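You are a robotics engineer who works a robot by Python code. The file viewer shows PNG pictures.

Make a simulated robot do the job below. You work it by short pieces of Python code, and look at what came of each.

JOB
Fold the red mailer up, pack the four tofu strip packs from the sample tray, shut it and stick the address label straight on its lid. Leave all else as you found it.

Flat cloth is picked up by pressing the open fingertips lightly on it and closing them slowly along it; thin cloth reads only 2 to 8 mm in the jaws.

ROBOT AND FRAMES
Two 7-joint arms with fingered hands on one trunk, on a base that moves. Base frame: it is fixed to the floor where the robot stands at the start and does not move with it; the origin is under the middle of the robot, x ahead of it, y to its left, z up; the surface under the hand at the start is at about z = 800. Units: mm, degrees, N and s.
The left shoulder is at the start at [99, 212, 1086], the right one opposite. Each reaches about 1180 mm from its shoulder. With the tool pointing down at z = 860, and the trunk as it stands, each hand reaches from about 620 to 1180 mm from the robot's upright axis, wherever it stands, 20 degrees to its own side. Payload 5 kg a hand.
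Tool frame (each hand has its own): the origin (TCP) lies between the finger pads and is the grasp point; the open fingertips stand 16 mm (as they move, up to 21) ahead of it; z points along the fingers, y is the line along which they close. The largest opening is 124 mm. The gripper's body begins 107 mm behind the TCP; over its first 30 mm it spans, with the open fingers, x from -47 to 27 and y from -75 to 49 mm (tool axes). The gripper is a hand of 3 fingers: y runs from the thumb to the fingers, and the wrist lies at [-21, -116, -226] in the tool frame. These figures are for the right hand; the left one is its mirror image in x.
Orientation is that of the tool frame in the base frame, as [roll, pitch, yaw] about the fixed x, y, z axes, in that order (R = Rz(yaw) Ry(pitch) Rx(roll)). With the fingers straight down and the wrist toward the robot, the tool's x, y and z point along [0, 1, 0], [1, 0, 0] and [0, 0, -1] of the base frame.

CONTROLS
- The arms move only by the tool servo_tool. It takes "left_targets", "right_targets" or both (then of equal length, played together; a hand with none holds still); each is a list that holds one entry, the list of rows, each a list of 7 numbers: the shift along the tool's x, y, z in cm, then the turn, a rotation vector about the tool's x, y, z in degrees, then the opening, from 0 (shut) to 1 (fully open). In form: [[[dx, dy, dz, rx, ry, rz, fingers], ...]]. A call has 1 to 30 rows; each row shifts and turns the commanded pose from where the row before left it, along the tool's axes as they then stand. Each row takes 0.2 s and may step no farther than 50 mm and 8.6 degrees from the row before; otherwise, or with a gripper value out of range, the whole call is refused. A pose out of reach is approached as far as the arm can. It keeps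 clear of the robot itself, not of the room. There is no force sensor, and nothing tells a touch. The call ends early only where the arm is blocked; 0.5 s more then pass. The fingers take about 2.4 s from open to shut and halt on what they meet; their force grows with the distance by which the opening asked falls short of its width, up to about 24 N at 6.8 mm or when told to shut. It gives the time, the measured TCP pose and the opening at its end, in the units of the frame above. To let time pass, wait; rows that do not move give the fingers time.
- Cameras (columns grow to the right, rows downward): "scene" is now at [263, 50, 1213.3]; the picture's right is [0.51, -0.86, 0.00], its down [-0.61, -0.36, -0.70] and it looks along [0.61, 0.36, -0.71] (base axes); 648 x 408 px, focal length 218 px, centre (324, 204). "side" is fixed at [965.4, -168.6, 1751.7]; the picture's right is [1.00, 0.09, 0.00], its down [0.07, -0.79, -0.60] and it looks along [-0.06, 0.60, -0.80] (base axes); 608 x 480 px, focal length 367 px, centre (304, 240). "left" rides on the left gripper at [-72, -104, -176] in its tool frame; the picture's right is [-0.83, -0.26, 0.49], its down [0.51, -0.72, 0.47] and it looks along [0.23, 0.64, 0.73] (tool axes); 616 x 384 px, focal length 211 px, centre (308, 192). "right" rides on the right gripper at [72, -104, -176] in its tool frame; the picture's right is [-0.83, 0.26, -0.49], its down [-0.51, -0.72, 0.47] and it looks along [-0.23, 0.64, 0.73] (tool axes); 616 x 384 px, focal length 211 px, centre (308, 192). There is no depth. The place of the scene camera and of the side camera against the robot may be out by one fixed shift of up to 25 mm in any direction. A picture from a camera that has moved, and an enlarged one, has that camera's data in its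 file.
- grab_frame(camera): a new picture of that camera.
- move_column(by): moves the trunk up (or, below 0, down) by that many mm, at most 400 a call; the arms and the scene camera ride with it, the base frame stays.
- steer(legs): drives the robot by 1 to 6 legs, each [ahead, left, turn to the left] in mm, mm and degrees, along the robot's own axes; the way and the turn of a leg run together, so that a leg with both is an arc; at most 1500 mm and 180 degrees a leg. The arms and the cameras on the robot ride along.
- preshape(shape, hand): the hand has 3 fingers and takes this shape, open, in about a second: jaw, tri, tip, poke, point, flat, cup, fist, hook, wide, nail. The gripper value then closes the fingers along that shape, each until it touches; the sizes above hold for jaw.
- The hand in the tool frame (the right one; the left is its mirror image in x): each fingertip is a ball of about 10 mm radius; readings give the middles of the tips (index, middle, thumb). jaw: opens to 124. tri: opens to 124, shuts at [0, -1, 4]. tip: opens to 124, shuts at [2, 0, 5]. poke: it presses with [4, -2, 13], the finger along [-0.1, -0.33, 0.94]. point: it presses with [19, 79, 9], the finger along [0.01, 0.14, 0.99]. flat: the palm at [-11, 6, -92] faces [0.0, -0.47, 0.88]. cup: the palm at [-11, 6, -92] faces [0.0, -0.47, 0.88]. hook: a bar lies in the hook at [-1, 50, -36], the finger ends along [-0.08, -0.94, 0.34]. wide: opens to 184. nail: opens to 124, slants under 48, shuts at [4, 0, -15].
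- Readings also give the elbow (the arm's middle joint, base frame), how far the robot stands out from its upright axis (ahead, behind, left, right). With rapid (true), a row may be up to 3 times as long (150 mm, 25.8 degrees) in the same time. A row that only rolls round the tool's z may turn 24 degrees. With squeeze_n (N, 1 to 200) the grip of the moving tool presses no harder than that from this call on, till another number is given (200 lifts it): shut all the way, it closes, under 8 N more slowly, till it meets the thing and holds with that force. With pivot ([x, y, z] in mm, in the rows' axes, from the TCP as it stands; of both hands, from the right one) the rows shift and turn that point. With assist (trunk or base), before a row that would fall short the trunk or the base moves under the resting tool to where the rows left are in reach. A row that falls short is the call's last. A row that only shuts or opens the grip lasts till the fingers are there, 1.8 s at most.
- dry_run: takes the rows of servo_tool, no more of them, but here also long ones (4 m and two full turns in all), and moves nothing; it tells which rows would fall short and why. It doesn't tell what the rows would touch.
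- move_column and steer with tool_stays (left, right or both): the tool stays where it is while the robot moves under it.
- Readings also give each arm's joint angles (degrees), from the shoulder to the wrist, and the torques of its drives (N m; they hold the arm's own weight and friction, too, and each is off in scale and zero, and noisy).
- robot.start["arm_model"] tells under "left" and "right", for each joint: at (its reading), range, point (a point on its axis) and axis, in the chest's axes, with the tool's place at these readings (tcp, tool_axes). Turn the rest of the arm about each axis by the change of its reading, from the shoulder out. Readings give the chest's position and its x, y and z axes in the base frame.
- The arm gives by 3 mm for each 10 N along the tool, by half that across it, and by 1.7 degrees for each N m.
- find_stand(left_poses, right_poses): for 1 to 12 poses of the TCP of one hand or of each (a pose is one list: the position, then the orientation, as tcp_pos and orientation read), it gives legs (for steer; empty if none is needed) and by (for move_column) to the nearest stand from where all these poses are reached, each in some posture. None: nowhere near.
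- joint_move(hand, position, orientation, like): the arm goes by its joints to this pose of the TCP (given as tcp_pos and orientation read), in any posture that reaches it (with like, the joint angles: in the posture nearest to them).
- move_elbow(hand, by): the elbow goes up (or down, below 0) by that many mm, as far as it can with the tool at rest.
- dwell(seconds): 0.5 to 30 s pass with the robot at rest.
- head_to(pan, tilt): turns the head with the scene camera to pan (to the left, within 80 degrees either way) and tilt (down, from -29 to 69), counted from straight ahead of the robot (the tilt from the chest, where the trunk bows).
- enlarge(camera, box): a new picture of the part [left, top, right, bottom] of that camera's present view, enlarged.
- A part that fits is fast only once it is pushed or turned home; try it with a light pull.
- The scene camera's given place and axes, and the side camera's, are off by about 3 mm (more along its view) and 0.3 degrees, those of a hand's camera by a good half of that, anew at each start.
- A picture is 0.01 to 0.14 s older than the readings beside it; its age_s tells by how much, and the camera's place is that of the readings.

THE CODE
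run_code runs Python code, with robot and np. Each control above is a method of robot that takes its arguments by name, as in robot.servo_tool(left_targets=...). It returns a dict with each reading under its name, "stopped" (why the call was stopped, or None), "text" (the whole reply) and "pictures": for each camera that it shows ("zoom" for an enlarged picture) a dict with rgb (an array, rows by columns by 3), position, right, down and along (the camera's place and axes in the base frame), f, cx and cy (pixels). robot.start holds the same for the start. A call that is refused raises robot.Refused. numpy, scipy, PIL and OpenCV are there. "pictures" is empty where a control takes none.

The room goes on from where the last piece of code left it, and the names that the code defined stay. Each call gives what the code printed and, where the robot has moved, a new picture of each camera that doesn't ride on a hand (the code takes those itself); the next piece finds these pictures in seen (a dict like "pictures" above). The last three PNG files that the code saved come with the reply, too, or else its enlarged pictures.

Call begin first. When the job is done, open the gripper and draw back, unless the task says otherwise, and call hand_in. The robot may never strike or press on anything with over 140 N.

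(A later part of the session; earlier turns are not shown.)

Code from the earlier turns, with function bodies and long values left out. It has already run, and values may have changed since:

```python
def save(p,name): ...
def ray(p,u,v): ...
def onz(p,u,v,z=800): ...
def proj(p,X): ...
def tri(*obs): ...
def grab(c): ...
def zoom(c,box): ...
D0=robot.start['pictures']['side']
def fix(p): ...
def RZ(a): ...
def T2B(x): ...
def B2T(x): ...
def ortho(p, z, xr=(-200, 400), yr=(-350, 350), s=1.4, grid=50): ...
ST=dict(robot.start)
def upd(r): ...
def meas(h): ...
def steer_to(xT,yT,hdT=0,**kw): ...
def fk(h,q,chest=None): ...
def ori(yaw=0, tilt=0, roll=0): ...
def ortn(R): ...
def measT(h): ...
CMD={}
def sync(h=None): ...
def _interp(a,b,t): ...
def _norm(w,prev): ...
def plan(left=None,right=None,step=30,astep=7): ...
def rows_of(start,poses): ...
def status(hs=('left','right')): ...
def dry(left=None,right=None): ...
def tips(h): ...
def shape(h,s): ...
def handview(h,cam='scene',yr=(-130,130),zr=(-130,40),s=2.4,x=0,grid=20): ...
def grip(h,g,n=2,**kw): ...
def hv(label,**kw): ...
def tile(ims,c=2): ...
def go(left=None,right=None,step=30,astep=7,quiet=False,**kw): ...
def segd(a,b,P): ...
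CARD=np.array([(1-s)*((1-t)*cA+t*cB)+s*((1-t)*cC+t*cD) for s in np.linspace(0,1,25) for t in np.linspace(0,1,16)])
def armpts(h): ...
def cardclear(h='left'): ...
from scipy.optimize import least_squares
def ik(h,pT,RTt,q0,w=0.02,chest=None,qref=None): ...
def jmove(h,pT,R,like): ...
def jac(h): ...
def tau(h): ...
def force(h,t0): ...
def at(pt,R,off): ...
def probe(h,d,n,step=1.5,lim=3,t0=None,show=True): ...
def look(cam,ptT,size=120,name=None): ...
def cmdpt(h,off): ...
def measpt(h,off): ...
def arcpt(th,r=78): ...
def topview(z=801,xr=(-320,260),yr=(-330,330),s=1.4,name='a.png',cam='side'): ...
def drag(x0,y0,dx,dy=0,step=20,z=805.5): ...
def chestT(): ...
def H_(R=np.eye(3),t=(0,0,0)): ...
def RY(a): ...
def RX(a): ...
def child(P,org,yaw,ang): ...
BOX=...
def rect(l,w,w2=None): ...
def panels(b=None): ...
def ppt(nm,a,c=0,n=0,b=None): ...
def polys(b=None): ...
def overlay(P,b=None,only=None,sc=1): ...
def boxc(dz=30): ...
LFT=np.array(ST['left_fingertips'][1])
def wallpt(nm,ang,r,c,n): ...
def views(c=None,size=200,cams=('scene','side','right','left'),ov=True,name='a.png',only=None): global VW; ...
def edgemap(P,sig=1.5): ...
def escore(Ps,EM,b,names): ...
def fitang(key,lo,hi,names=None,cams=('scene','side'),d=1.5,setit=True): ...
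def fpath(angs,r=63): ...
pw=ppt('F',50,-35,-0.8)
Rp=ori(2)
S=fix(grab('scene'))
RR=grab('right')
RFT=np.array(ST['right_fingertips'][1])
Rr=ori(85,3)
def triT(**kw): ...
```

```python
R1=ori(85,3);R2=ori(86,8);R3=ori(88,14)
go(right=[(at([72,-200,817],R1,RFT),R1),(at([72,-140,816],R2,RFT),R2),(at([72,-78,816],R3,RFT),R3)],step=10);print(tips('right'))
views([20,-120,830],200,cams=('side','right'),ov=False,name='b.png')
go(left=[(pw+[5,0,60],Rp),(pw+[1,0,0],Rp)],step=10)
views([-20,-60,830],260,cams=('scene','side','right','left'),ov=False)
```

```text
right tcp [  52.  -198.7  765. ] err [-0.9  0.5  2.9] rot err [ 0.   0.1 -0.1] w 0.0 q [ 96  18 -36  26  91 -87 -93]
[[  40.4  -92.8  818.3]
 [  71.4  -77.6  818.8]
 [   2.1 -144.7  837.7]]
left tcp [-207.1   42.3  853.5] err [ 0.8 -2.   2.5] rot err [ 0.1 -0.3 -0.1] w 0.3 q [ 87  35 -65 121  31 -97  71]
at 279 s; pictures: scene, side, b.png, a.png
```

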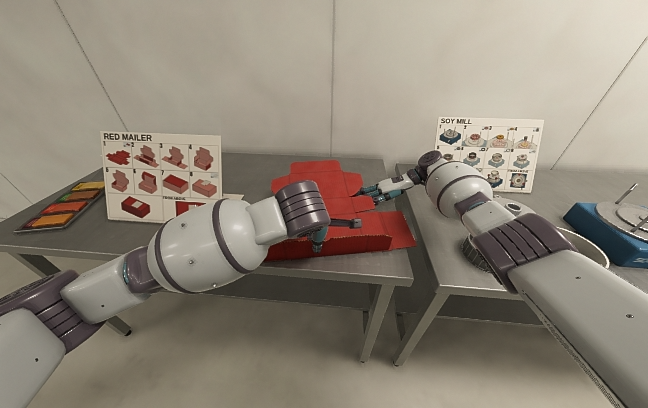

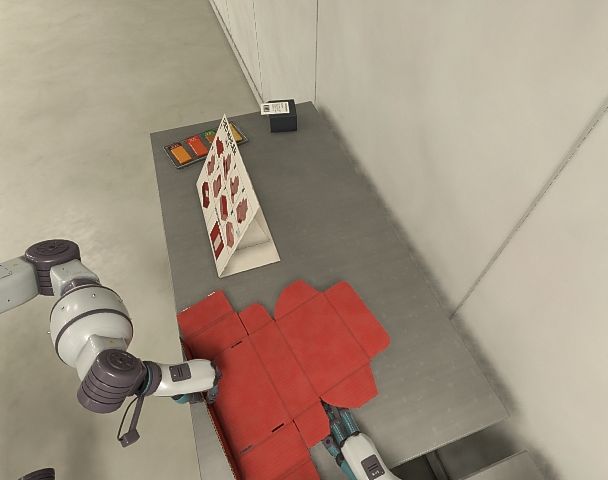

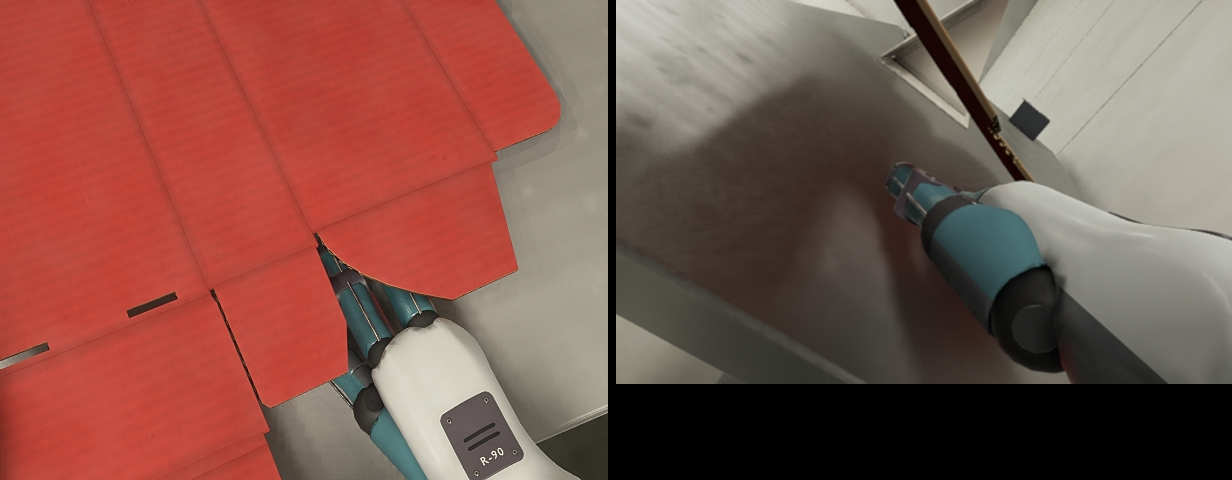

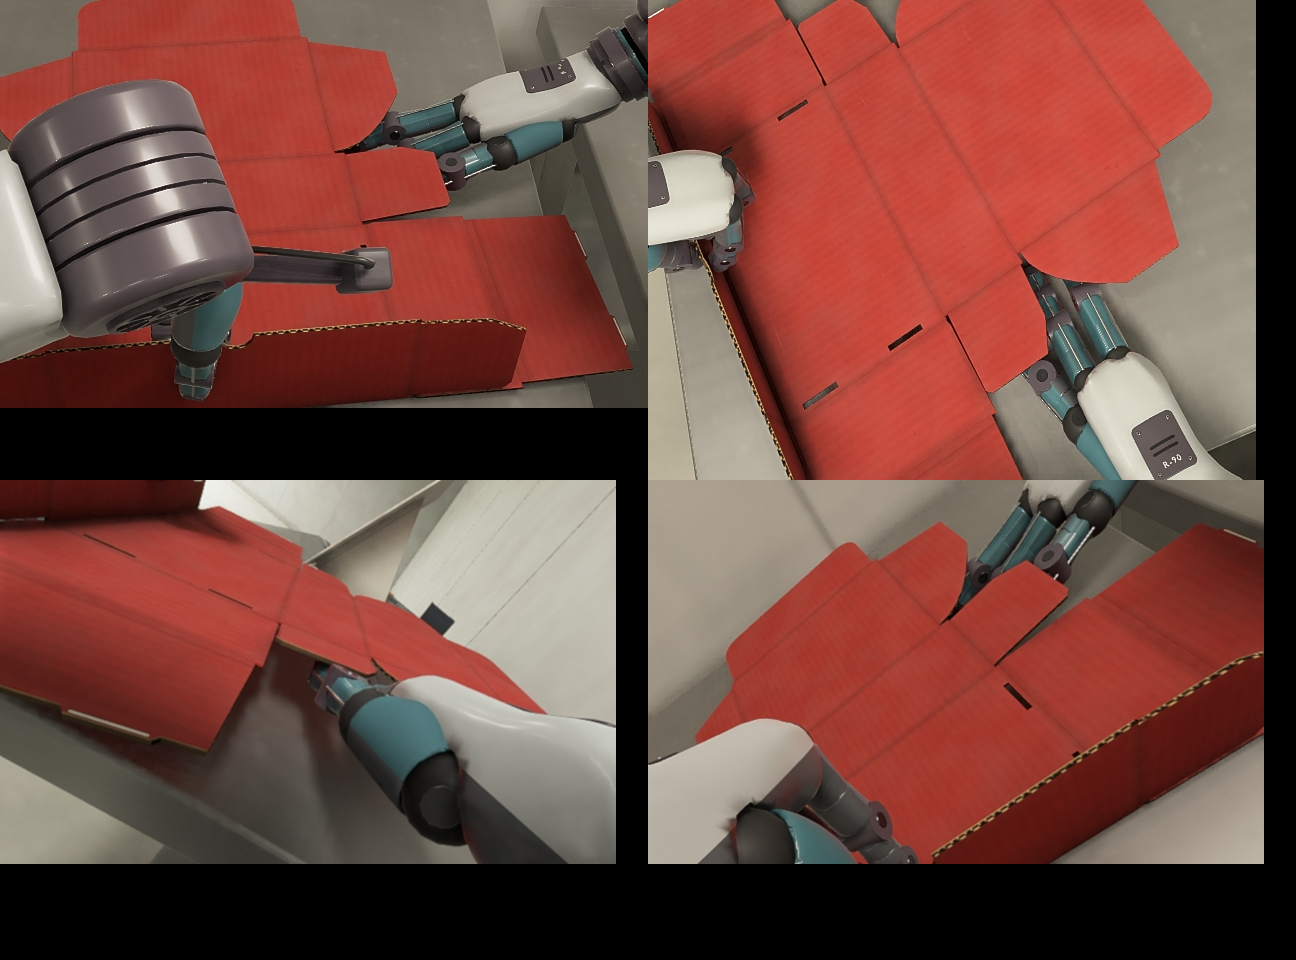

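```python
grip('left',0.45,2)
go(left=[(pw+[0,0,110],Rp)],quiet=True)
SHP={
'jaw1':dict(i=[(9,53,-35),(9,62,-5),(9,70,5)],m=[(-16,79,-50),(-16,80,-16),(-16,72,5)],t=[(0,-56,-62),(0,-73,-20),(0,-73,3)]),
'jaw4':dict(i=[(9,50,-36),(9,43,-4),(8,33,6)],m=[(-16,64,-42),(-16,50,-10),(-15,34,5)],t=[(0,-54,-61),(0,-47,-16),(0,-33,4)]),
'jaw0':dict(i=[(9,29,-36),(9,15,-5),(9,8,6)],m=[(-16,44,-38),(-16,25,-8),(-16,8,5)],t=[(0,-35,-57),(0,-20,-15),(0,-10,4)]),
'point':dict(i=[(14,72,-45),(17,84,-12),(19,84,1)],m=[(-16,35,-36),(-15,3,-36),(-14,-8,-65)],t=[(10,-22,-63),(18,17,-33),(25,42,-32)]),
'poke':dict(i=[(6,20,-36),(5,9,-7),(4,4,5)],m=[(-16,42,-38),(-14,5,-36),(-13,-5,-52)],t=[(5,-55,-62),(12,-30,-24),(18,-1,-41)]),
'flat':dict(i=[(13,86,-58),(15,106,-38),(16,117,-27)],m=[(-16,90,-64),(-16,116,-40),(-15,131,-23)],t=[(22,3,-88),(42,42,-68),(52,69,-58)]),
'wide':dict(i=[(9,90,-60),(9,105,-36),(9,101,-19)],m=[(-16,97,-70),(-16,105,-36),(-16,101,-18)],t=[(0,-62,-65),(0,-88,-32),(0,-104,-20)]),
'nail':dict(i=[(6,64,-44),(5,48,-16),(4,29,-14)],m=[(-16,38,-38),(-14,4,-39),(-13,-5,-57)],t=[(0,-55,-62),(2,-60,-20),(3,-30,-15)]),
'hook':dict(i=[(11,80,-52),(12,66,-20),(13,46,-17)],m=[(-16,80,-52),(-15,68,-18),(-15,49,-12)],t=[(22,3,-88),(45,40,-66),(61,62,-52)]),
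}
def shp(s,g=None):
    if s=='jaw':
        a,b,t=('jaw0','jaw4',g/0.4) if g<0.4 else ('jaw4','jaw1',(g-0.4)/0.6)
        return {k:np.array(SHP[a][k])*(1-t)+np.array(SHP[b][k])*t for k in 'imt'}
    return {k:np.array(SHP[s][k],float) for k in 'imt'}
def handpts(h,p,R,s,g=None):
    S=shp(s,g);C=[]
    for k,base in(('i',(9,37,-95)),('m',(-16,37,-97)),('t',(0,-42,-115))):
        J=[np.array(base,float),*S[k]]
        C+=[(k+'1',J[0],J[1],18 if k=='t' else 12),(k+'2',J[1],J[2],11.5),(k+'3',J[2],J[3],10.5)]
    C+=[('palm',(5,28,-98),(-4,-30,-128),21),('palm',(-14,28,-98),(-20,-30,-128),21),('palm',(-12,-30,-128),(-21,-75,-172),26),('ring',(-21,-80,-178),(-21,-88,-188),36),('wrist',(-21,-116,-226),(-21,-116,-227),56),('cam',(72,-104,-176),(76,-112,-186),20),('cam',(72,-108,-180),(0,-100,-200),9)]
    P=[];r=[];nm=[]
    for n,a,b,rad in C:
        a=np.array(a,float);b=np.array(b,float);k=max(2,int(np.linalg.norm(b-a)/4)+1)
        P+=list(a+np.linspace(0,1,k)[:,None]*(b-a));r+=[rad]*k;nm+=[n]*k
    P=np.array(P)
    if h=='left': P=P*[-1,1,1]
    return P@R.T+p,np.array(r,float),np.array(nm)
def pdist(M,pl,X):
    Lc=(X-M[:3,3])@M[:3,:3];pl=np.array(pl,float);q=Lc[:,:2]
    d=np.full(len(X),1e9);sg=[]
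    for a,b in zip(pl,np.roll(pl,-1,0)):
        e=b-a;t=np.clip((q-a)@e/(e@e),0,1);d=np.minimum(d,np.linalg.norm(q-a-t[:,None]*e,axis=1));sg.append(e[0]*(q[:,1]-a[1])-e[1]*(q[:,0]-a[0]))
    sg=np.array(sg);ins=(sg>=0).all(0)|(sg<=0).all(0);d[ins]=0
    return np.hypot(d,Lc[:,2])
def clear(h,p,R,s,g=None,b=None,lim=8,other=None,ret=False):
    X,r,nm=handpts(h,np.array(p,float),R,s,g);out={}
    for k,(M,pl) in panels(b).items():
        d=pdist(M,pl,X)-r-0.8;i=d.argmin()
        if d[i]<lim: out[k]=(round(float(d[i]),1),str(nm[i]))
    d=X[:,2]-r-800;d[X[:,0]+r<-255+0.096*X[:,1]]=99;i=d.argmin()
    if d[i]<lim: out['table']=(round(float(d[i]),1),str(nm[i]))
    d=np.linalg.norm(X[:,None]-CARD[None],axis=2).min(1)-r;i=d.argmin()
    if d[i]<max(lim,30): out['card']=(round(float(d[i]),1),str(nm[i]))
    if other is not None:
        Y,r2,n2=handpts(*other);d=np.linalg.norm(X[:,None]-Y[None],axis=2)-r[:,None]-r2[None];i,j=np.unravel_index(d.argmin(),d.shape)
        if d[i,j]<max(lim,25): out['other']=(round(float(d[i,j]),1),str(nm[i]),str(n2[j]))
    return out
def bp(x,y,z=0,b=None): return ppt('base',x,y,z,b)
LPT=np.array([-19,84,1.]);RPT=np.array([19,84,1.])
for K in (90,105,122):
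    b={**BOX,'K':K,'lid':3}
    print(K,'jaw',clear('left',bp(-30,35,17),ori(-88),'jaw',1.0,b))
    for yaw in(-88,-75):
      for tilt in (5,15):
        R=ori(yaw,tilt);print(K,'point',yaw,tilt,clear('left',at(bp(-15,0,11),R,LPT),R,'point',None,b))
    R=ori(-88,10);print(K,'flat',clear('left',at(bp(5,-20,11),R,LFT),R,'flat',None,b))
views([-50,0,830],260,cams=('scene','side'),ov=True)
```

```text
90 jaw {'base': (0.7, 'i3'), 'L': (6.8, 't3'), 'table': (2.5, 'i3')}
90 point -88 5 {'base': (-0.3, 'i3'), 'table': (1.5, 'i3')}
90 point -88 15 {'base': (-0.3, 'i3'), 'table': (1.5, 'i3')}
90 point -75 5 {'base': (-0.3, 'i3'), 'table': (1.5, 'i3')}
90 point -75 15 {'base': (-0.3, 'i3'), 'table': (1.5, 'i3')}
90 flat {'base': (-1.5, 'm3'), 'F': (2.8, 't3'), 'table': (0.3, 'm3')}
105 jaw {'base': (0.7, 'i3'), 'L': (6.8, 't3'), 'lid': (-11.8, 'ring'), 'DL': (-14.2, 'ring'), 'tuck': (-9.8, 'wrist'), 'table': (2.5, 'i3')}
105 point -88 5 {'base': (-0.3, 'i3'), 'lid': (-5.3, 'palm'), 'DL': (-35.2, 'ring'), 'table': (1.5, 'i3')}
105 point -88 15 {'base': (-0.3, 'i3'), 'lid': (4.0, 'palm'), 'DL': (-10.0, 'palm'), 'table': (1.5, 'i3')}
105 point -75 5 {'base': (-0.3, 'i3'), 'DL': (1.3, 'ring'), 'table': (1.5, 'i3')}
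105 point -75 15 {'base': (-0.3, 'i3'), 'table': (1.5, 'i3')}
105 flat {'base': (-1.5, 'm3'), 'F': (2.8, 't3'), 'table': (0.3, 'm3')}
122 jaw {'base': (0.7, 'i3'), 'L': (6.8, 't3'), 'lid': (-24.7, 'palm'), 'DL': (1.0, 'palm'), 'tuck': (6.7, 'ring'), 'table': (2.5, 'i3')}
122 point -88 5 {'base': (-0.3, 'i3'), 'K': (2.0, 'm1'), 'lid': (-21.5, 'palm'), 'DL': (-18.2, 't1'), 'table': (1.5, 'i3')}
122 point -88 15 {'base': (-0.3, 'i3'), 'K': (1.9, 'm1'), 'lid': (-20.5, 'palm'), 'DL': (-21.7, 'palm'), 'table': (1.5, 'i3')}
122 point -75 5 {'base': (-0.3, 'i3'), 'lid': (-21.7, 'palm'), 'DL': (-26.5, 'palm'), 'table': (1.5, 'i3')}
122 point -75 15 {'base': (-0.3, 'i3'), 'lid': (-8.1, 'palm'), 'DL': (-16.1, 'palm'), 'table': (1.5, 'i3')}
122 flat {'base': (-1.5, 'm3'), 'F': (2.8, 't3'), 'K': (8.0, 'palm'), 'lid': (-0.5, 'palm'), 'DL': (-16.0, 'palm'), 'table': (0.3, 'm3')}
at 283 s; pictures: scene, side, a.png
```

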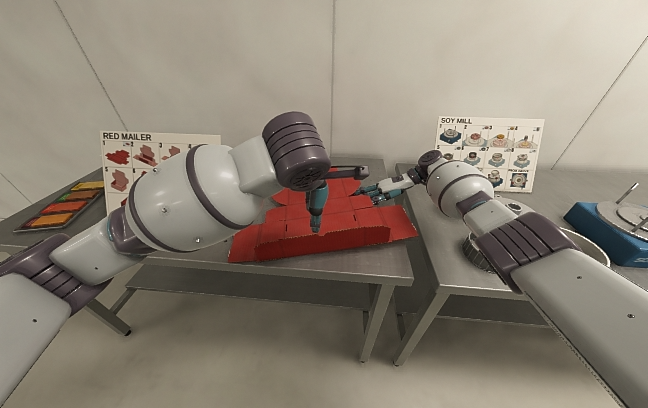

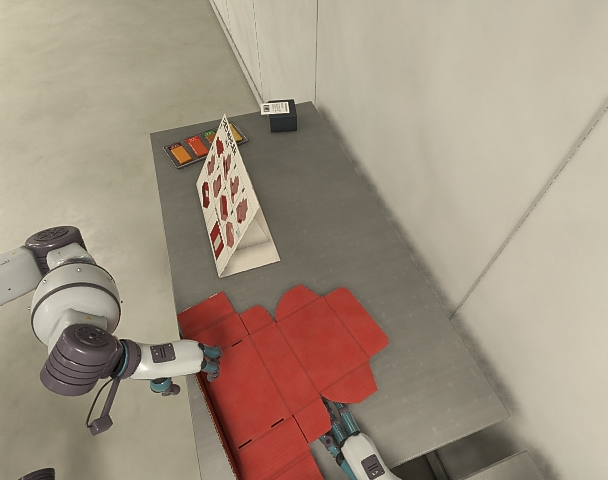

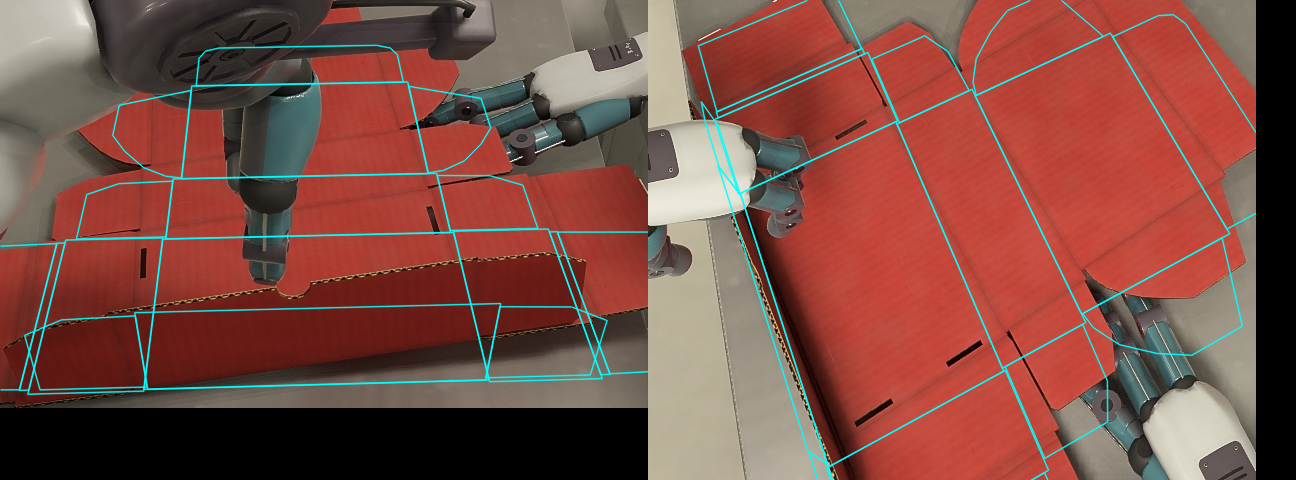

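```python
go(left=[([-150,40,960],ori(-40),1.0),([-135,30,930],ori(-87))],quiet=True)
go(left=[([-135,30,828],ori(-87))],step=12)
tl0=tau('left');probe('left',[0,0,-1],12,3,14,tl0)
views([-50,0,830],260,cams=('scene','side','left','right'),ov=True)
```

```text
left tcp [-133.5   27.   832.7] err [ 1.5 -3.   4.7] rot err [-0.5 -0.5  0.2] w 116.5 q [ 89  32 -58  91  86 -73 -40]
cmd [-135.   30.  825.] meas [-134.2   27.   829.5] F [ 0.3 -0.1 -1.3]
cmd [-135.   30.  822.] meas [-133.5   26.6  826.9] F [ 0.1 -1.3 -3.1]
cmd [-135.   30.  819.] meas [-135.6   26.3  823.7] F [-0.2 -0.  -3.2]
cmd [-135.   30.  816.] meas [-134.7   26.6  821.5] F [-0.8 -0.3 -5.4]
cmd [-135.   30.  813.] meas [-134.1   26.4  819.7] F [-0.3  0.2 -6.4]
cmd [-135.   30.  810.] meas [-133.5   27.7  817.3] F [-2.3 -1.1 -7.8]
cmd [-135.   30.  807.] meas [-132.4   27.9  816.5] F [  0.2  -1.8 -11.1]
cmd [-135.   30.  804.] meas [-133.1   26.2  817.2] F [ -1.6  -0.9 -16.7]
at 297 s; pictures: scene, side, a.png
```

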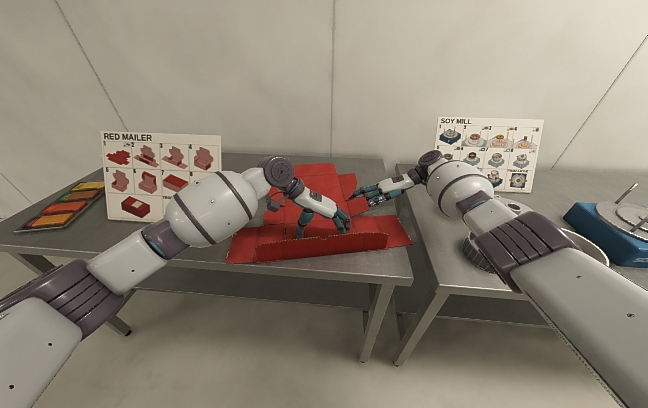

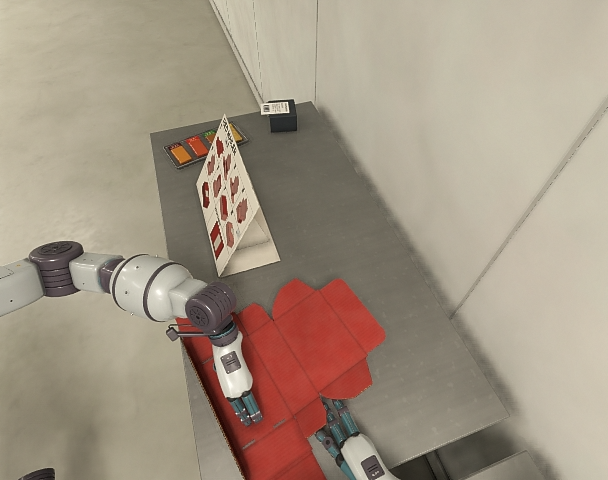

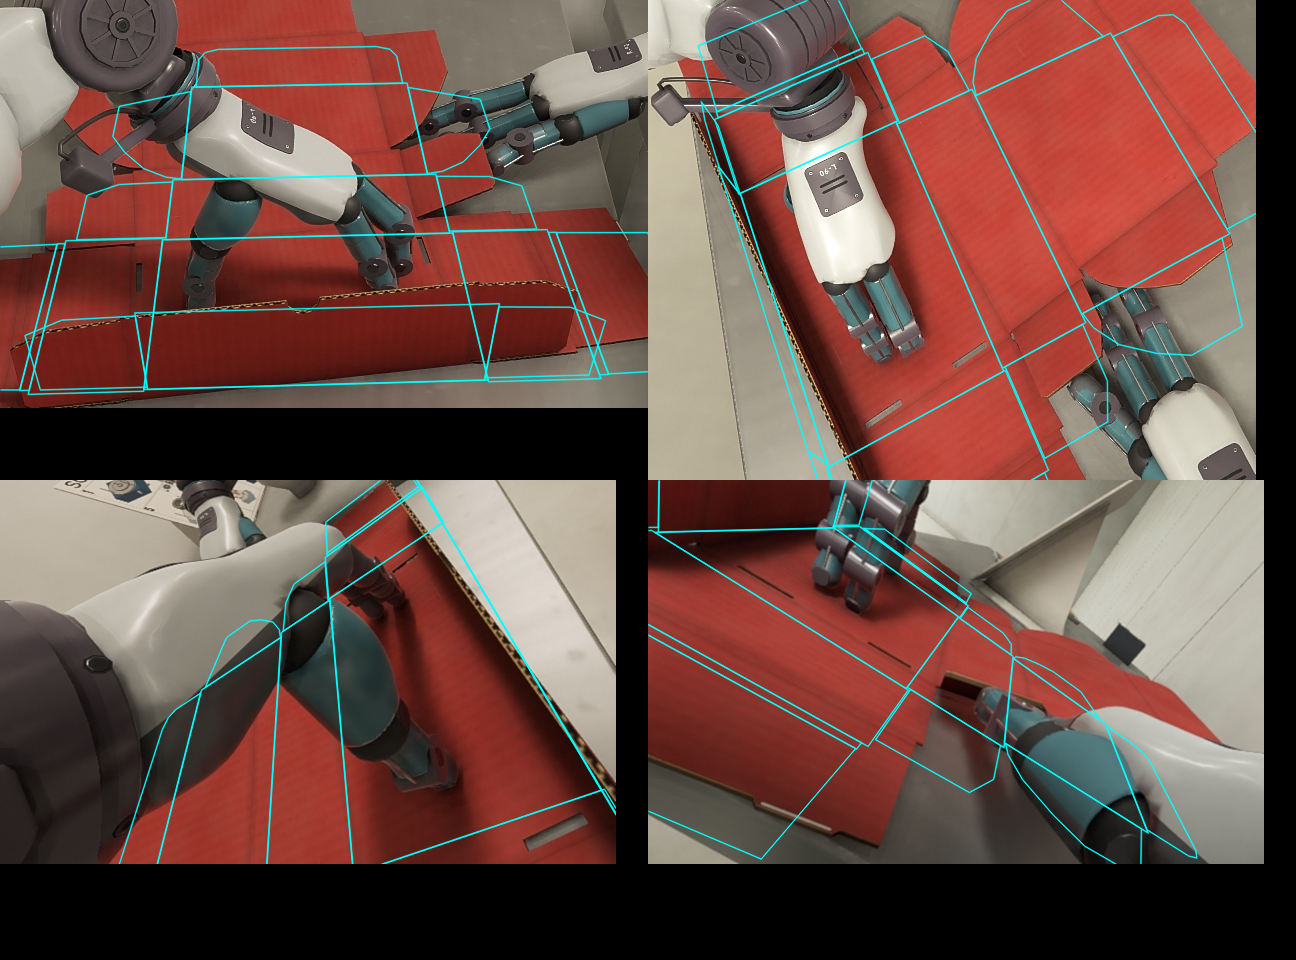

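```python
def fitpts(obs,keys,prior=0.02):
    x0=np.array([BOX[k] for k in keys],float)
    def f(x):
        b={**BOX,**dict(zip(keys,x))};P=panels(b);o=[]
        for cam,nm,loc,uv in obs:
            X=T2B((P[nm][0]@np.array([*loc,0,1.][:3]+[1.]))[:3]);org,d=ray(VW[cam],*uv)
            e=(X-org)-((X-org)@d)*d;o+=list(e)
        return np.r_[o,prior*(x-x0)]
    s=least_squares(f,x0);BOX.update({k:round(float(v),1) for k,v in zip(keys,s.x)})
    print({k:BOX[k] for k in keys},'res',np.linalg.norm(s.fun[:3*len(obs)].reshape(-1,3),axis=1))
fitpts([('side','base',(40.5,-114.5),(322,355)),('side','base',(-40.5,-114.5),(236,414)),('scene','base',(40.5,114.5),(139,277)),('scene','base',(40.5,-114.5),(425,250)),('left','base',(-40.5,114.5),(555,353)),
 ('side','lid',(0,-109.5),(437,270)),('side','lid',(149,-109.5),(569,164)),('side','DR',(69,67),(534,284)),('side','DR',(69,117),(584,246)),('side','KR',(73,2.5),(402,397)),('side','KR',(73,59),(453,360))],['x','y','yaw','K','lid','DR','KR'])
save(tile([overlay(VW[k]) for k in('scene','side')]),'a.png')
print(clear('right',*measT('right'),'flat'))
```

```text
{'x': -125.2, 'y': 27.6, 'yaw': 7.5, 'K': 9.3, 'lid': 7.9, 'DR': 23.9, 'KR': 27.3} res [1.4 2.2 1.4 1.  3.7 4.5 1.1 0.1 0.6 3.6 4.7]
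{'KR': (-8.5, 'i2'), 'DR': (-5.3, 'm2'), 'table': (7.5, 'm3')}
at 297 s; pictures: a.png
```

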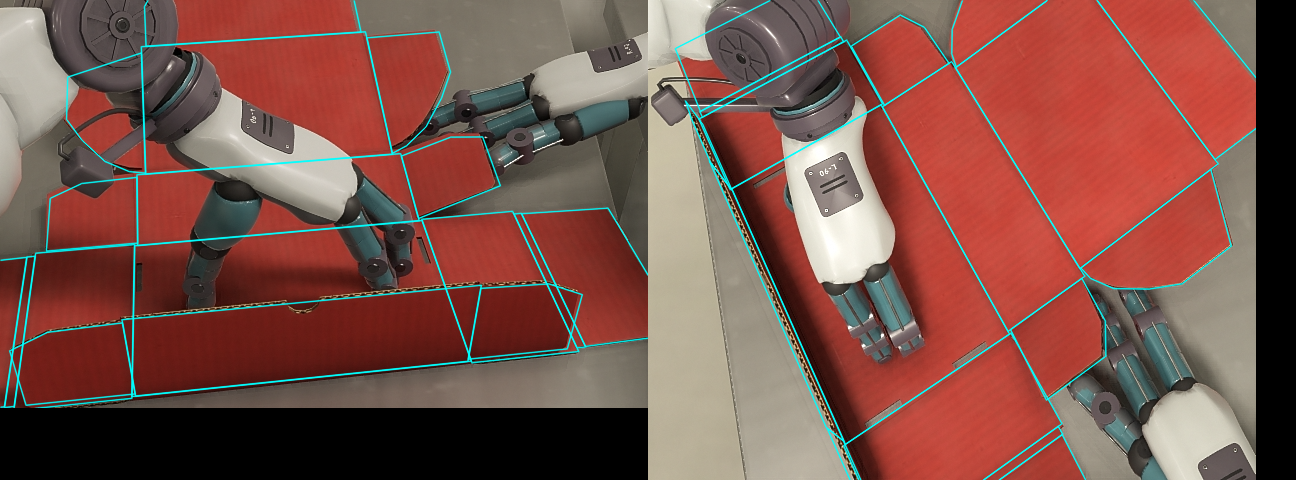

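```python
pl,pr=measT('left')[0],measT('right')[0]
r=upd(robot.steer(legs=[[90,0,0]],tool_stays='both'));print(r['stopped'],r['text'].split('\n')[-1]);status()
print(measT('left')[0]-pl,measT('right')[0]-pr,force('left',tl0))
RTH=np.array([52,68.5,-58.])
Rb=ori(90+BOX['yaw'],14)
path=[(at(bp(250,-128,17),Rb,RFT),Rb),(at(bp(250,-30,17),Rb,RFT),Rb)]+[(at(wallpt('K',a,112,-85,-12),Rb,RTH),Rb) for a in (30,45,60,75,90,100)]
dry(right=path)
for (p,R),a in zip(path,(9,22,30,45,60,75,90,100)): print(a,clear('right',p,R,'flat',None,{**BOX,'K':a,'lid':0,'DR':0,'KR':0}))
```

```text
None head pan, tilt: [-0.1, 37.9]
left tcp [-133.4   24.8  817.3] err [ 1.6 -5.2 13.3] rot err [-1.6 -0.8  0.2] w 112.9 q [ 84  39 -59 106  83 -69 -32]
right tcp [  53.3 -199.1  766.3] err [0.3 0.1 4.2] rot err [-0.3  0.1 -0.2] w 0.0 q [ 81  31 -36  62  95 -84 -76]
[-0.3 -1.4  0.1] [ 0.9 -0.3  1.4] [  2.4  -2.5 -22.1]
right hand would fall short: row 1 (row 1: the arm is stretched; short by 10.0 mm and 1.0 degrees; another posture of the arm reaches the last pose; with assist the robot looks for a place from which the rows are in reach)
right fingertips at the last pose, as now bent (base frame): [[892.0, 126.0, 901.0], [908.0, 155.0, 898.0], [896.0, 60.0, 916.0]]
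9 {'DR': (-11.1, 'i3'), 'table': (7.6, 'm3')}
22 {'lid': (-5.7, 'i1'), 'DR': (-21.6, 'palm'), 'table': (7.6, 'm3')}
30 {'lid': (0.5, 'i1'), 'DR': (-17.3, 'palm')}
45 {'lid': (0.6, 't3'), 'DR': (-0.1, 'palm')}
60 {'lid': (0.6, 't3'), 'DR': (6.3, 't3')}
75 {'lid': (0.7, 't3'), 'DR': (7.5, 't3')}
90 {'lid': (0.7, 't3')}
100 {'lid': (0.7, 't3')}
at 302 s; pictures: scene, side
```

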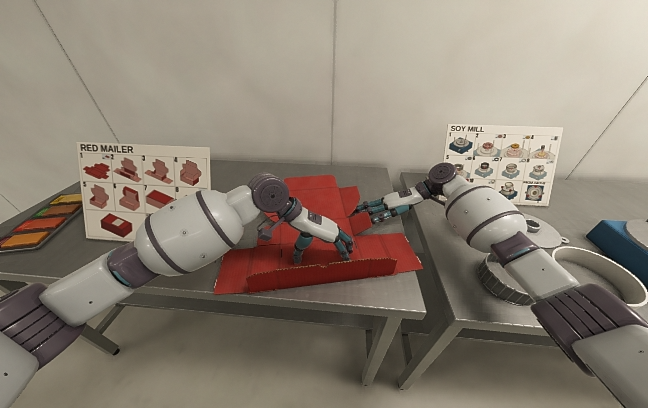

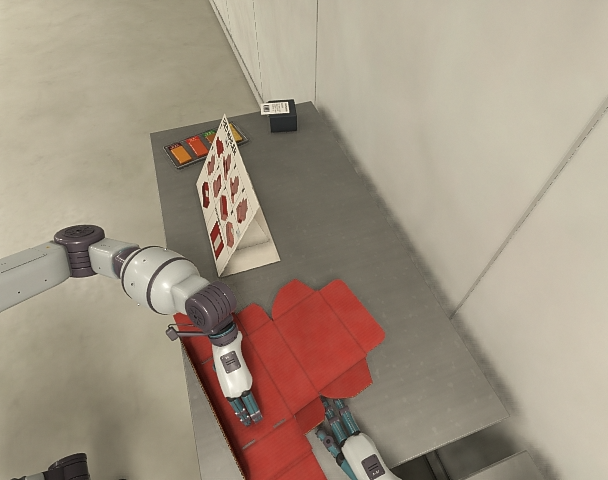

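```python
Ra=ori(89,14);Rb=ori(90+BOX['yaw'],14)
path=[(at(bp(235,-120,18),Ra,RFT),Ra),(at(bp(245,-70,22),Ra,RFT),Ra),(at(bp(245,-30,27),ori(93,14),RFT),ori(93,14))]
r=dry(right=path)
tr0=tau('right')
go(right=path,step=10);print(force('left',tl0))
go(right=[(at(wallpt('K',a,112,-85,-12),Rb,RTH),Rb) for a in (36,45)],step=10);print(force('left',tl0))
BOX.update(K=38,lid=10,DR=10,KR=0)
views([-50,0,860],260,cams=('scene','side','right'),ov=True)
```

```text
every row is in reach
right fingertips at the last pose, as now bent (base frame): [[985.0, 182.0, 834.0], [1005.0, 210.0, 831.0], [985.0, 116.0, 849.0]]
right tcp [114.1 -94.8 774.6] err [ 0.8 -2.3  0.5] rot err [-0.6  0.6 -0.2] w 0.0 q [ 91  17 -38  42  91 -86 -82]
[ 0.2 -1.4 -5.8]
right tcp [107.  -82.  800.4] err [ 0.4 -1.5  1.5] rot err [-0.8  0.4 -0.8] w 0.0 q [ 93  16 -41  43  93 -88 -82]
[ 2.  -2.5 -7. ]
at 311 s; pictures: scene, side, a.png
```

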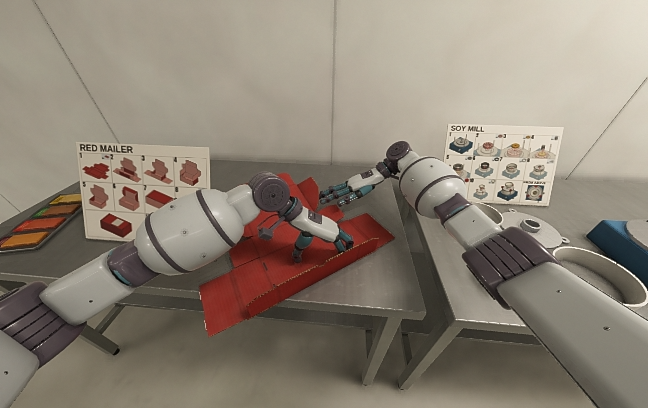

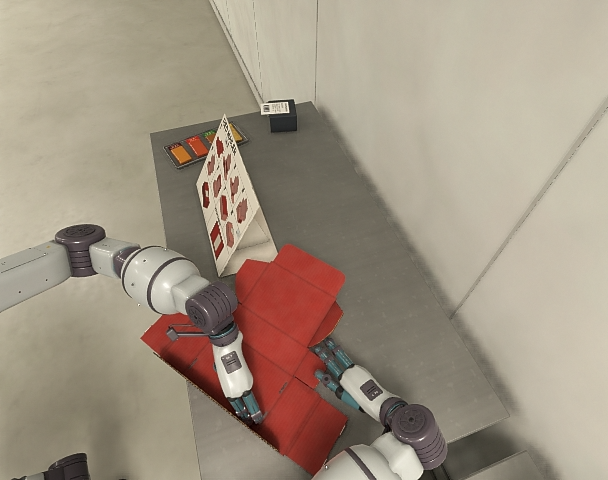

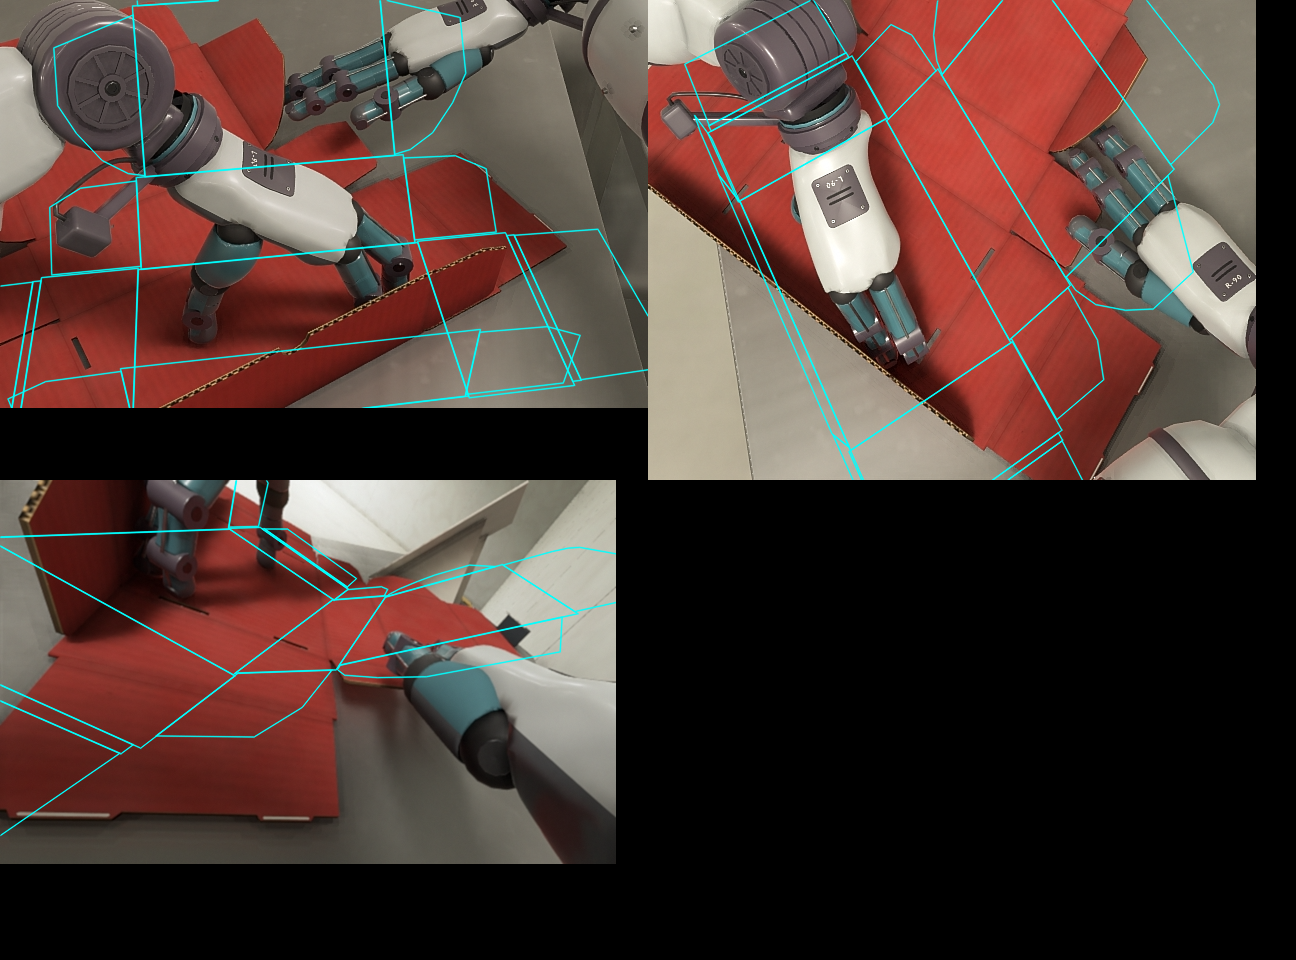

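```python
views([-80,40,830],330,cams=('scene','side','right','left'),ov=False)
```

```text
at 315 s; pictures: a.png
```

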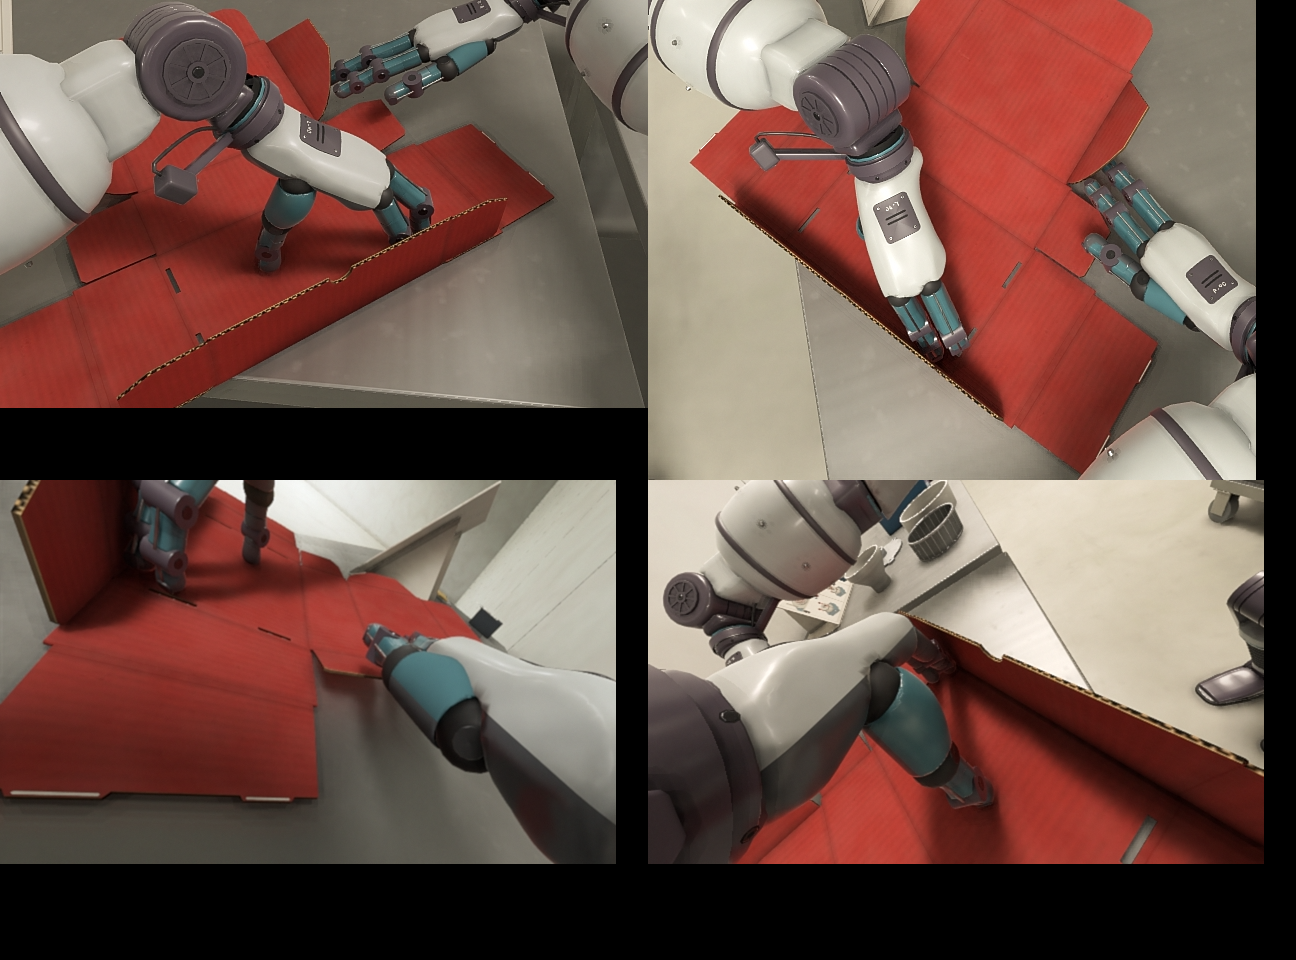

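```python
BOX.update(yaw=35,K=10,lid=5,DR=55,KR=5)
fitpts([('side','base',(40.5,-114.5),(364,275)),('side','base',(-40.5,114.5),(161,221)),('scene','base',(40.5,114.5),(173,281)),('left','base',(-40.5,114.5),(492,360)),('right','base',(40.5,-114.5),(276,153)),('right','base',(-40.5,-114.5),(173,117)),
 ('side','lid',(0,-109.5),(421,184)),('side','lid',(149,-109.5),(483,78)),('side','DR',(69,67),(478,147)),('side','DR',(69,117),(501,107)),('side','KR',(73,2.5),(436,277)),('scene','KR',(73,2.5),(405,134)),('scene','DR',(69,117),(311,22)),('scene','KL',(73,2.5),(82,281))],['x','y','yaw','K','lid','DR','KR'])
save(tile([overlay(VW[k]) for k in('scene','side')]),'a.png')
print(clear('right',*measT('right'),'flat'),clear('left',*measT('left'),'jaw',1.0))
print(polys()['DL'],polys()['tuck'])
print(np.abs(grab('side')['rgb'][110:280,190:250].astype(int)-D0['rgb'][110:280,190:250]).mean())
```

```text
{'x': -125.8, 'y': 67.8, 'yaw': 30.8, 'K': 7.9, 'lid': 8.3, 'DR': 50.6, 'KR': 22.9} res [2.  6.5 1.  2.6 5.8 4.1 2.9 4.2 0.9 1.5 1.3 3.6 1.8 8.5]
{'DR': (-4.7, 'm3')} {'base': (0.4, 't3'), 'F': (-2.6, 'i3'), 'table': (2.2, 't3')}
[[-49.4 240.8 812. ]
 [-54.1 254.3 812.8]
 [-54.1 278.8 816.5]
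 [-43.7 308.2 823.4]
 [-30.3 332.5 830.4]
 [ 11.  357.1 844.4]
 [ 66.1 309.7 851.1]] [[182.5 129.3 853.3]
 [226.2 155.4 868.1]
 [234.7 167.4 872. ]
 [232.5 182.4 873.7]
 [145.4 328.4 873.7]
 [133.3 337.5 872. ]
 [118.7 335.8 868.1]
 [ 75.  309.7 853.3]]
9.398790849673203
at 317 s; pictures: a.png
```

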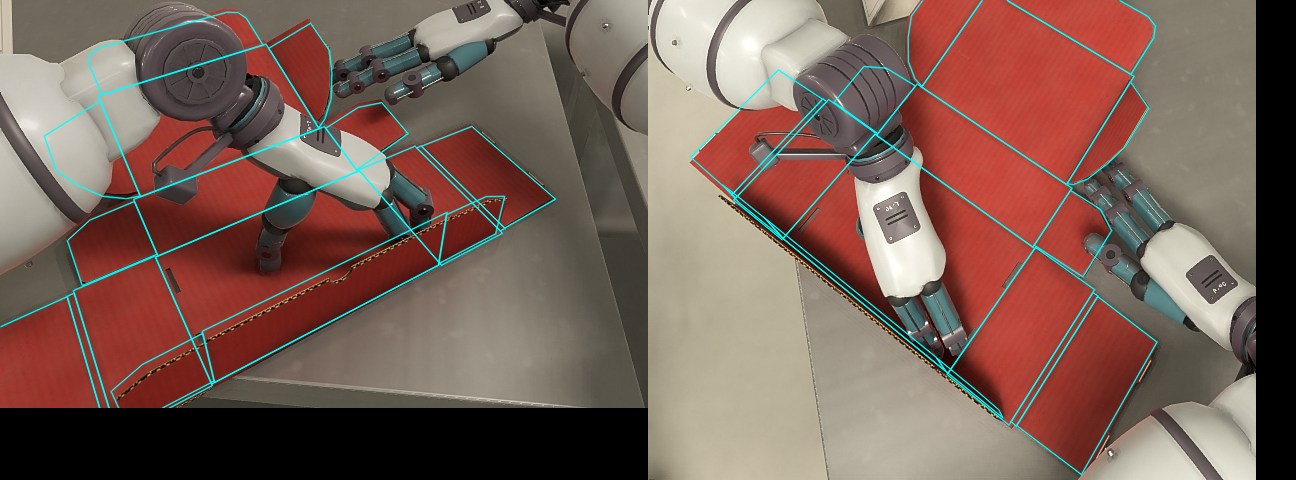

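```python
p=CMD['right'][0].copy()
go(right=[(p+[10,-40,0],),(p+[-20,-110,60],ori(90,5))],step=15)
p=CMD['left'][0].copy()
go(left=[(p+[0,0,16],),(p+[8,4,40],),(p+[8,4,130],)],step=15)
views([-80,60,830],330,cams=('scene','side','right','left'),ov=True)
```

```text
right tcp [  86.8 -191.8  860.9] err [ 0.2 -1.3  2. ] rot err [-0.1  0.1 -0.3] w 0.0 q [ 92  28 -40  60  90 -90 -70]
left tcp [-125.4   31.8  944.8] err [ 1.6 -2.2 10.8] rot err [-1.6 -0.9  0.2] w 117.1 q [ 93  38 -55 108  90 -77 -27]
at 325 s; pictures: scene, side, a.png
```

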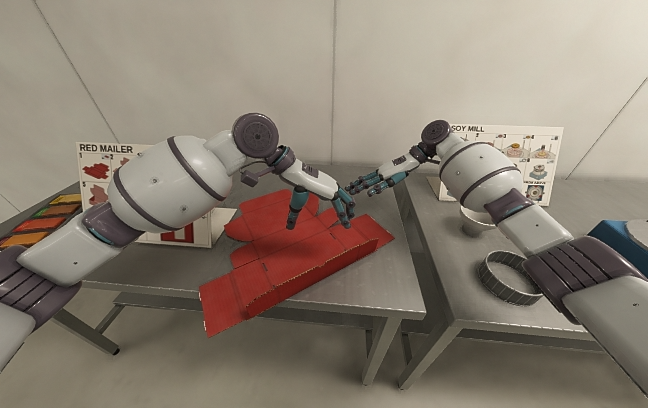

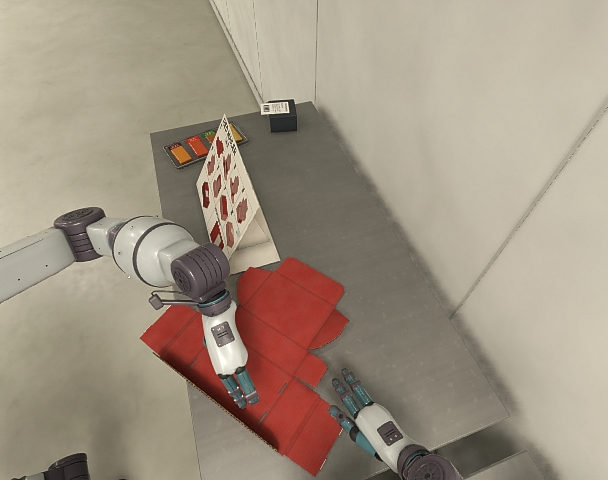

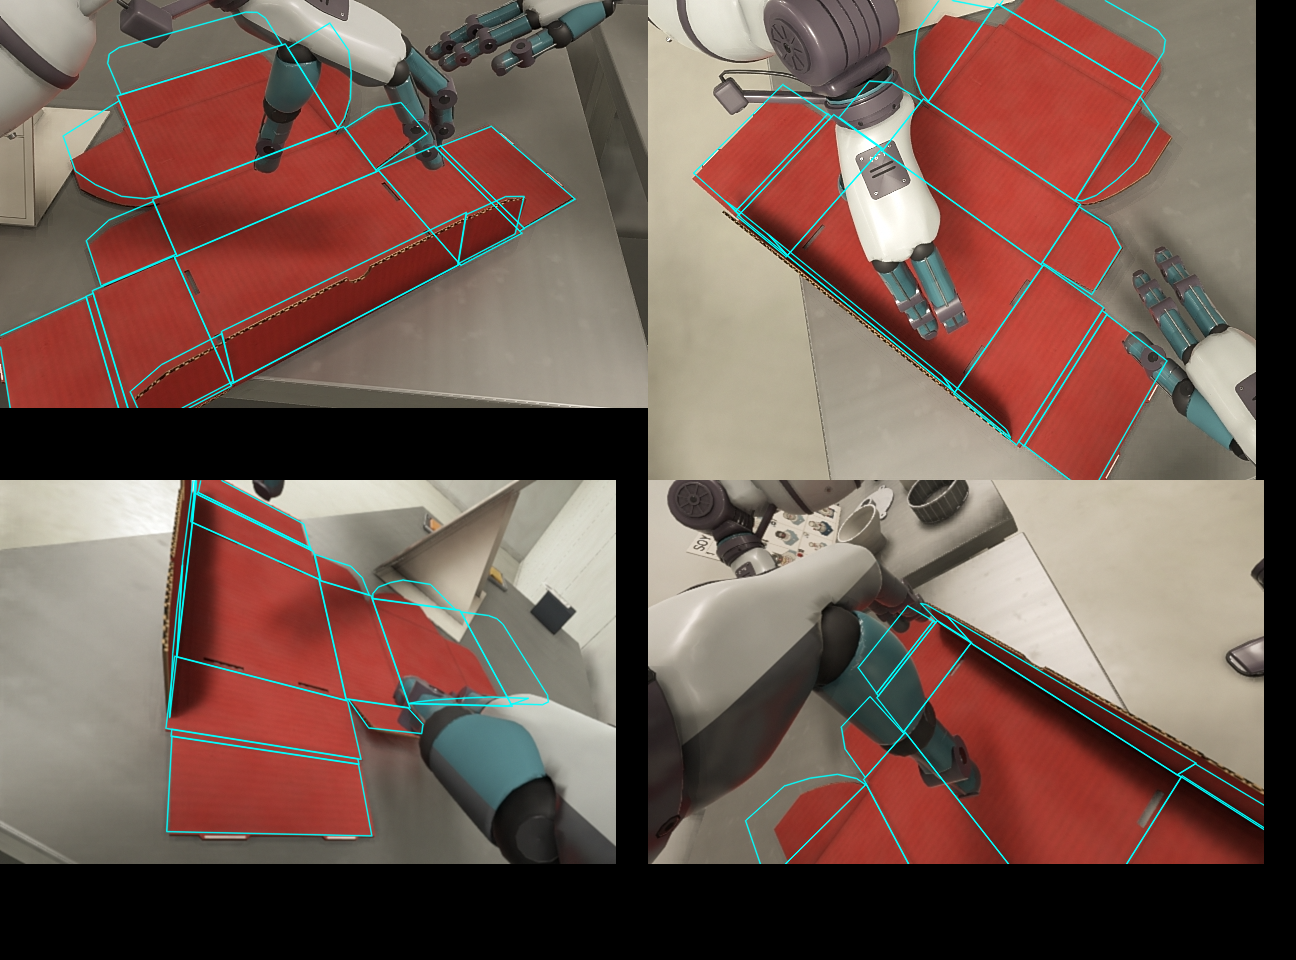

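```python
sync();BOX.update(K=0,lid=0,DR=27,KR=18,F=85)
go(right=[([-50,-280,980],ori(80,0))],quiet=True)
go(left=[([-130,60,980],ori(0),0.45)],quiet=True)
steer_to(-880,20,0);sync()
Rp=ori(BOX['yaw']);pw=ppt('F',50,-35,-0.8);print(pw)
dry(left=[(pw+[0,0,100],Rp),(pw,Rp),([-205,35,851],ori(0))])
```

```text
stand [-875.6   18.4    0. ] 0.09999999999999787 None
[-213.4   56.3  850.7]
every row is in reach
left fingertips at the last pose, as now bent (base frame): [[752.0, 62.0, 846.0], [740.0, 84.0, 846.0], [682.0, 32.0, 848.0]]
at 334 s; pictures: scene, side
```

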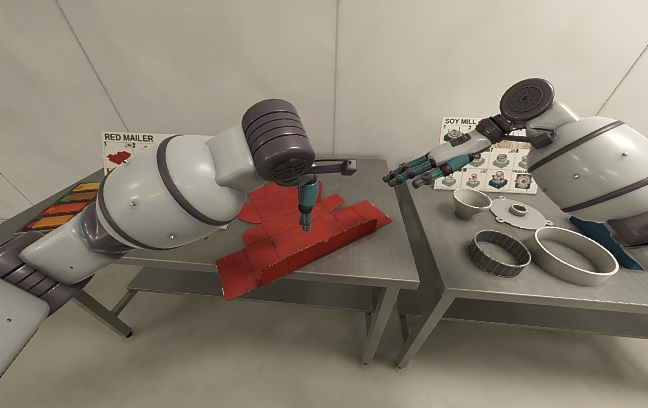

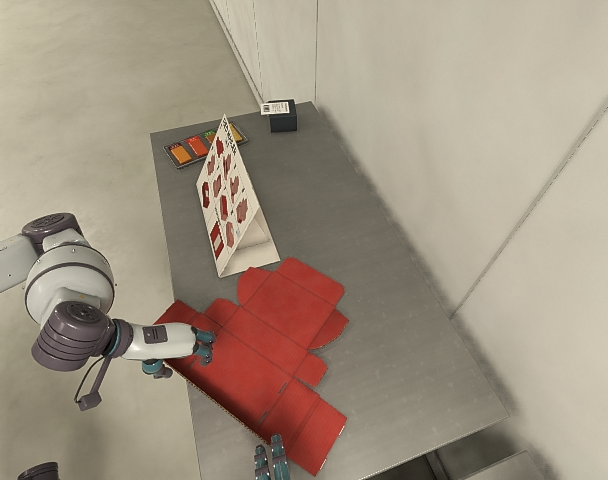

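```python
go(left=[(pw+[0,0,100],Rp,0.45)],quiet=True)
go(left=[(pw,Rp)],step=15)
grip('left',0.0,3)
go(left=[(pw+[0,-8,3],ori(BOX['yaw']-8)),([-200,50,853],ori(-3))],step=6,astep=2.5)
go(left=[([-200,50,851],ori(-3))],quiet=True)
grip('left',0.45,2)
go(left=[([-200,50,960],)],quiet=True)
BOX.update(x=-120,y=14,yaw=0)
views([-50,10,830],330,cams=('scene','side'),ov=True)
```

```text
left tcp [-214.3   55.6  850.6] err [-0.8 -0.7 -0.1] rot err [ 0.1 -0.2 -0.1] w 55.4 q [ 116   32  -98  120   48 -102  118]
left tcp [-201.7   51.   853.2] err [-1.7  1.   0.2] rot err [ 0.2 -0.2 -0. ] w 0.0 q [ 119   39 -100  122   44  -77   88]
at 348 s; pictures: scene, side, a.png
```

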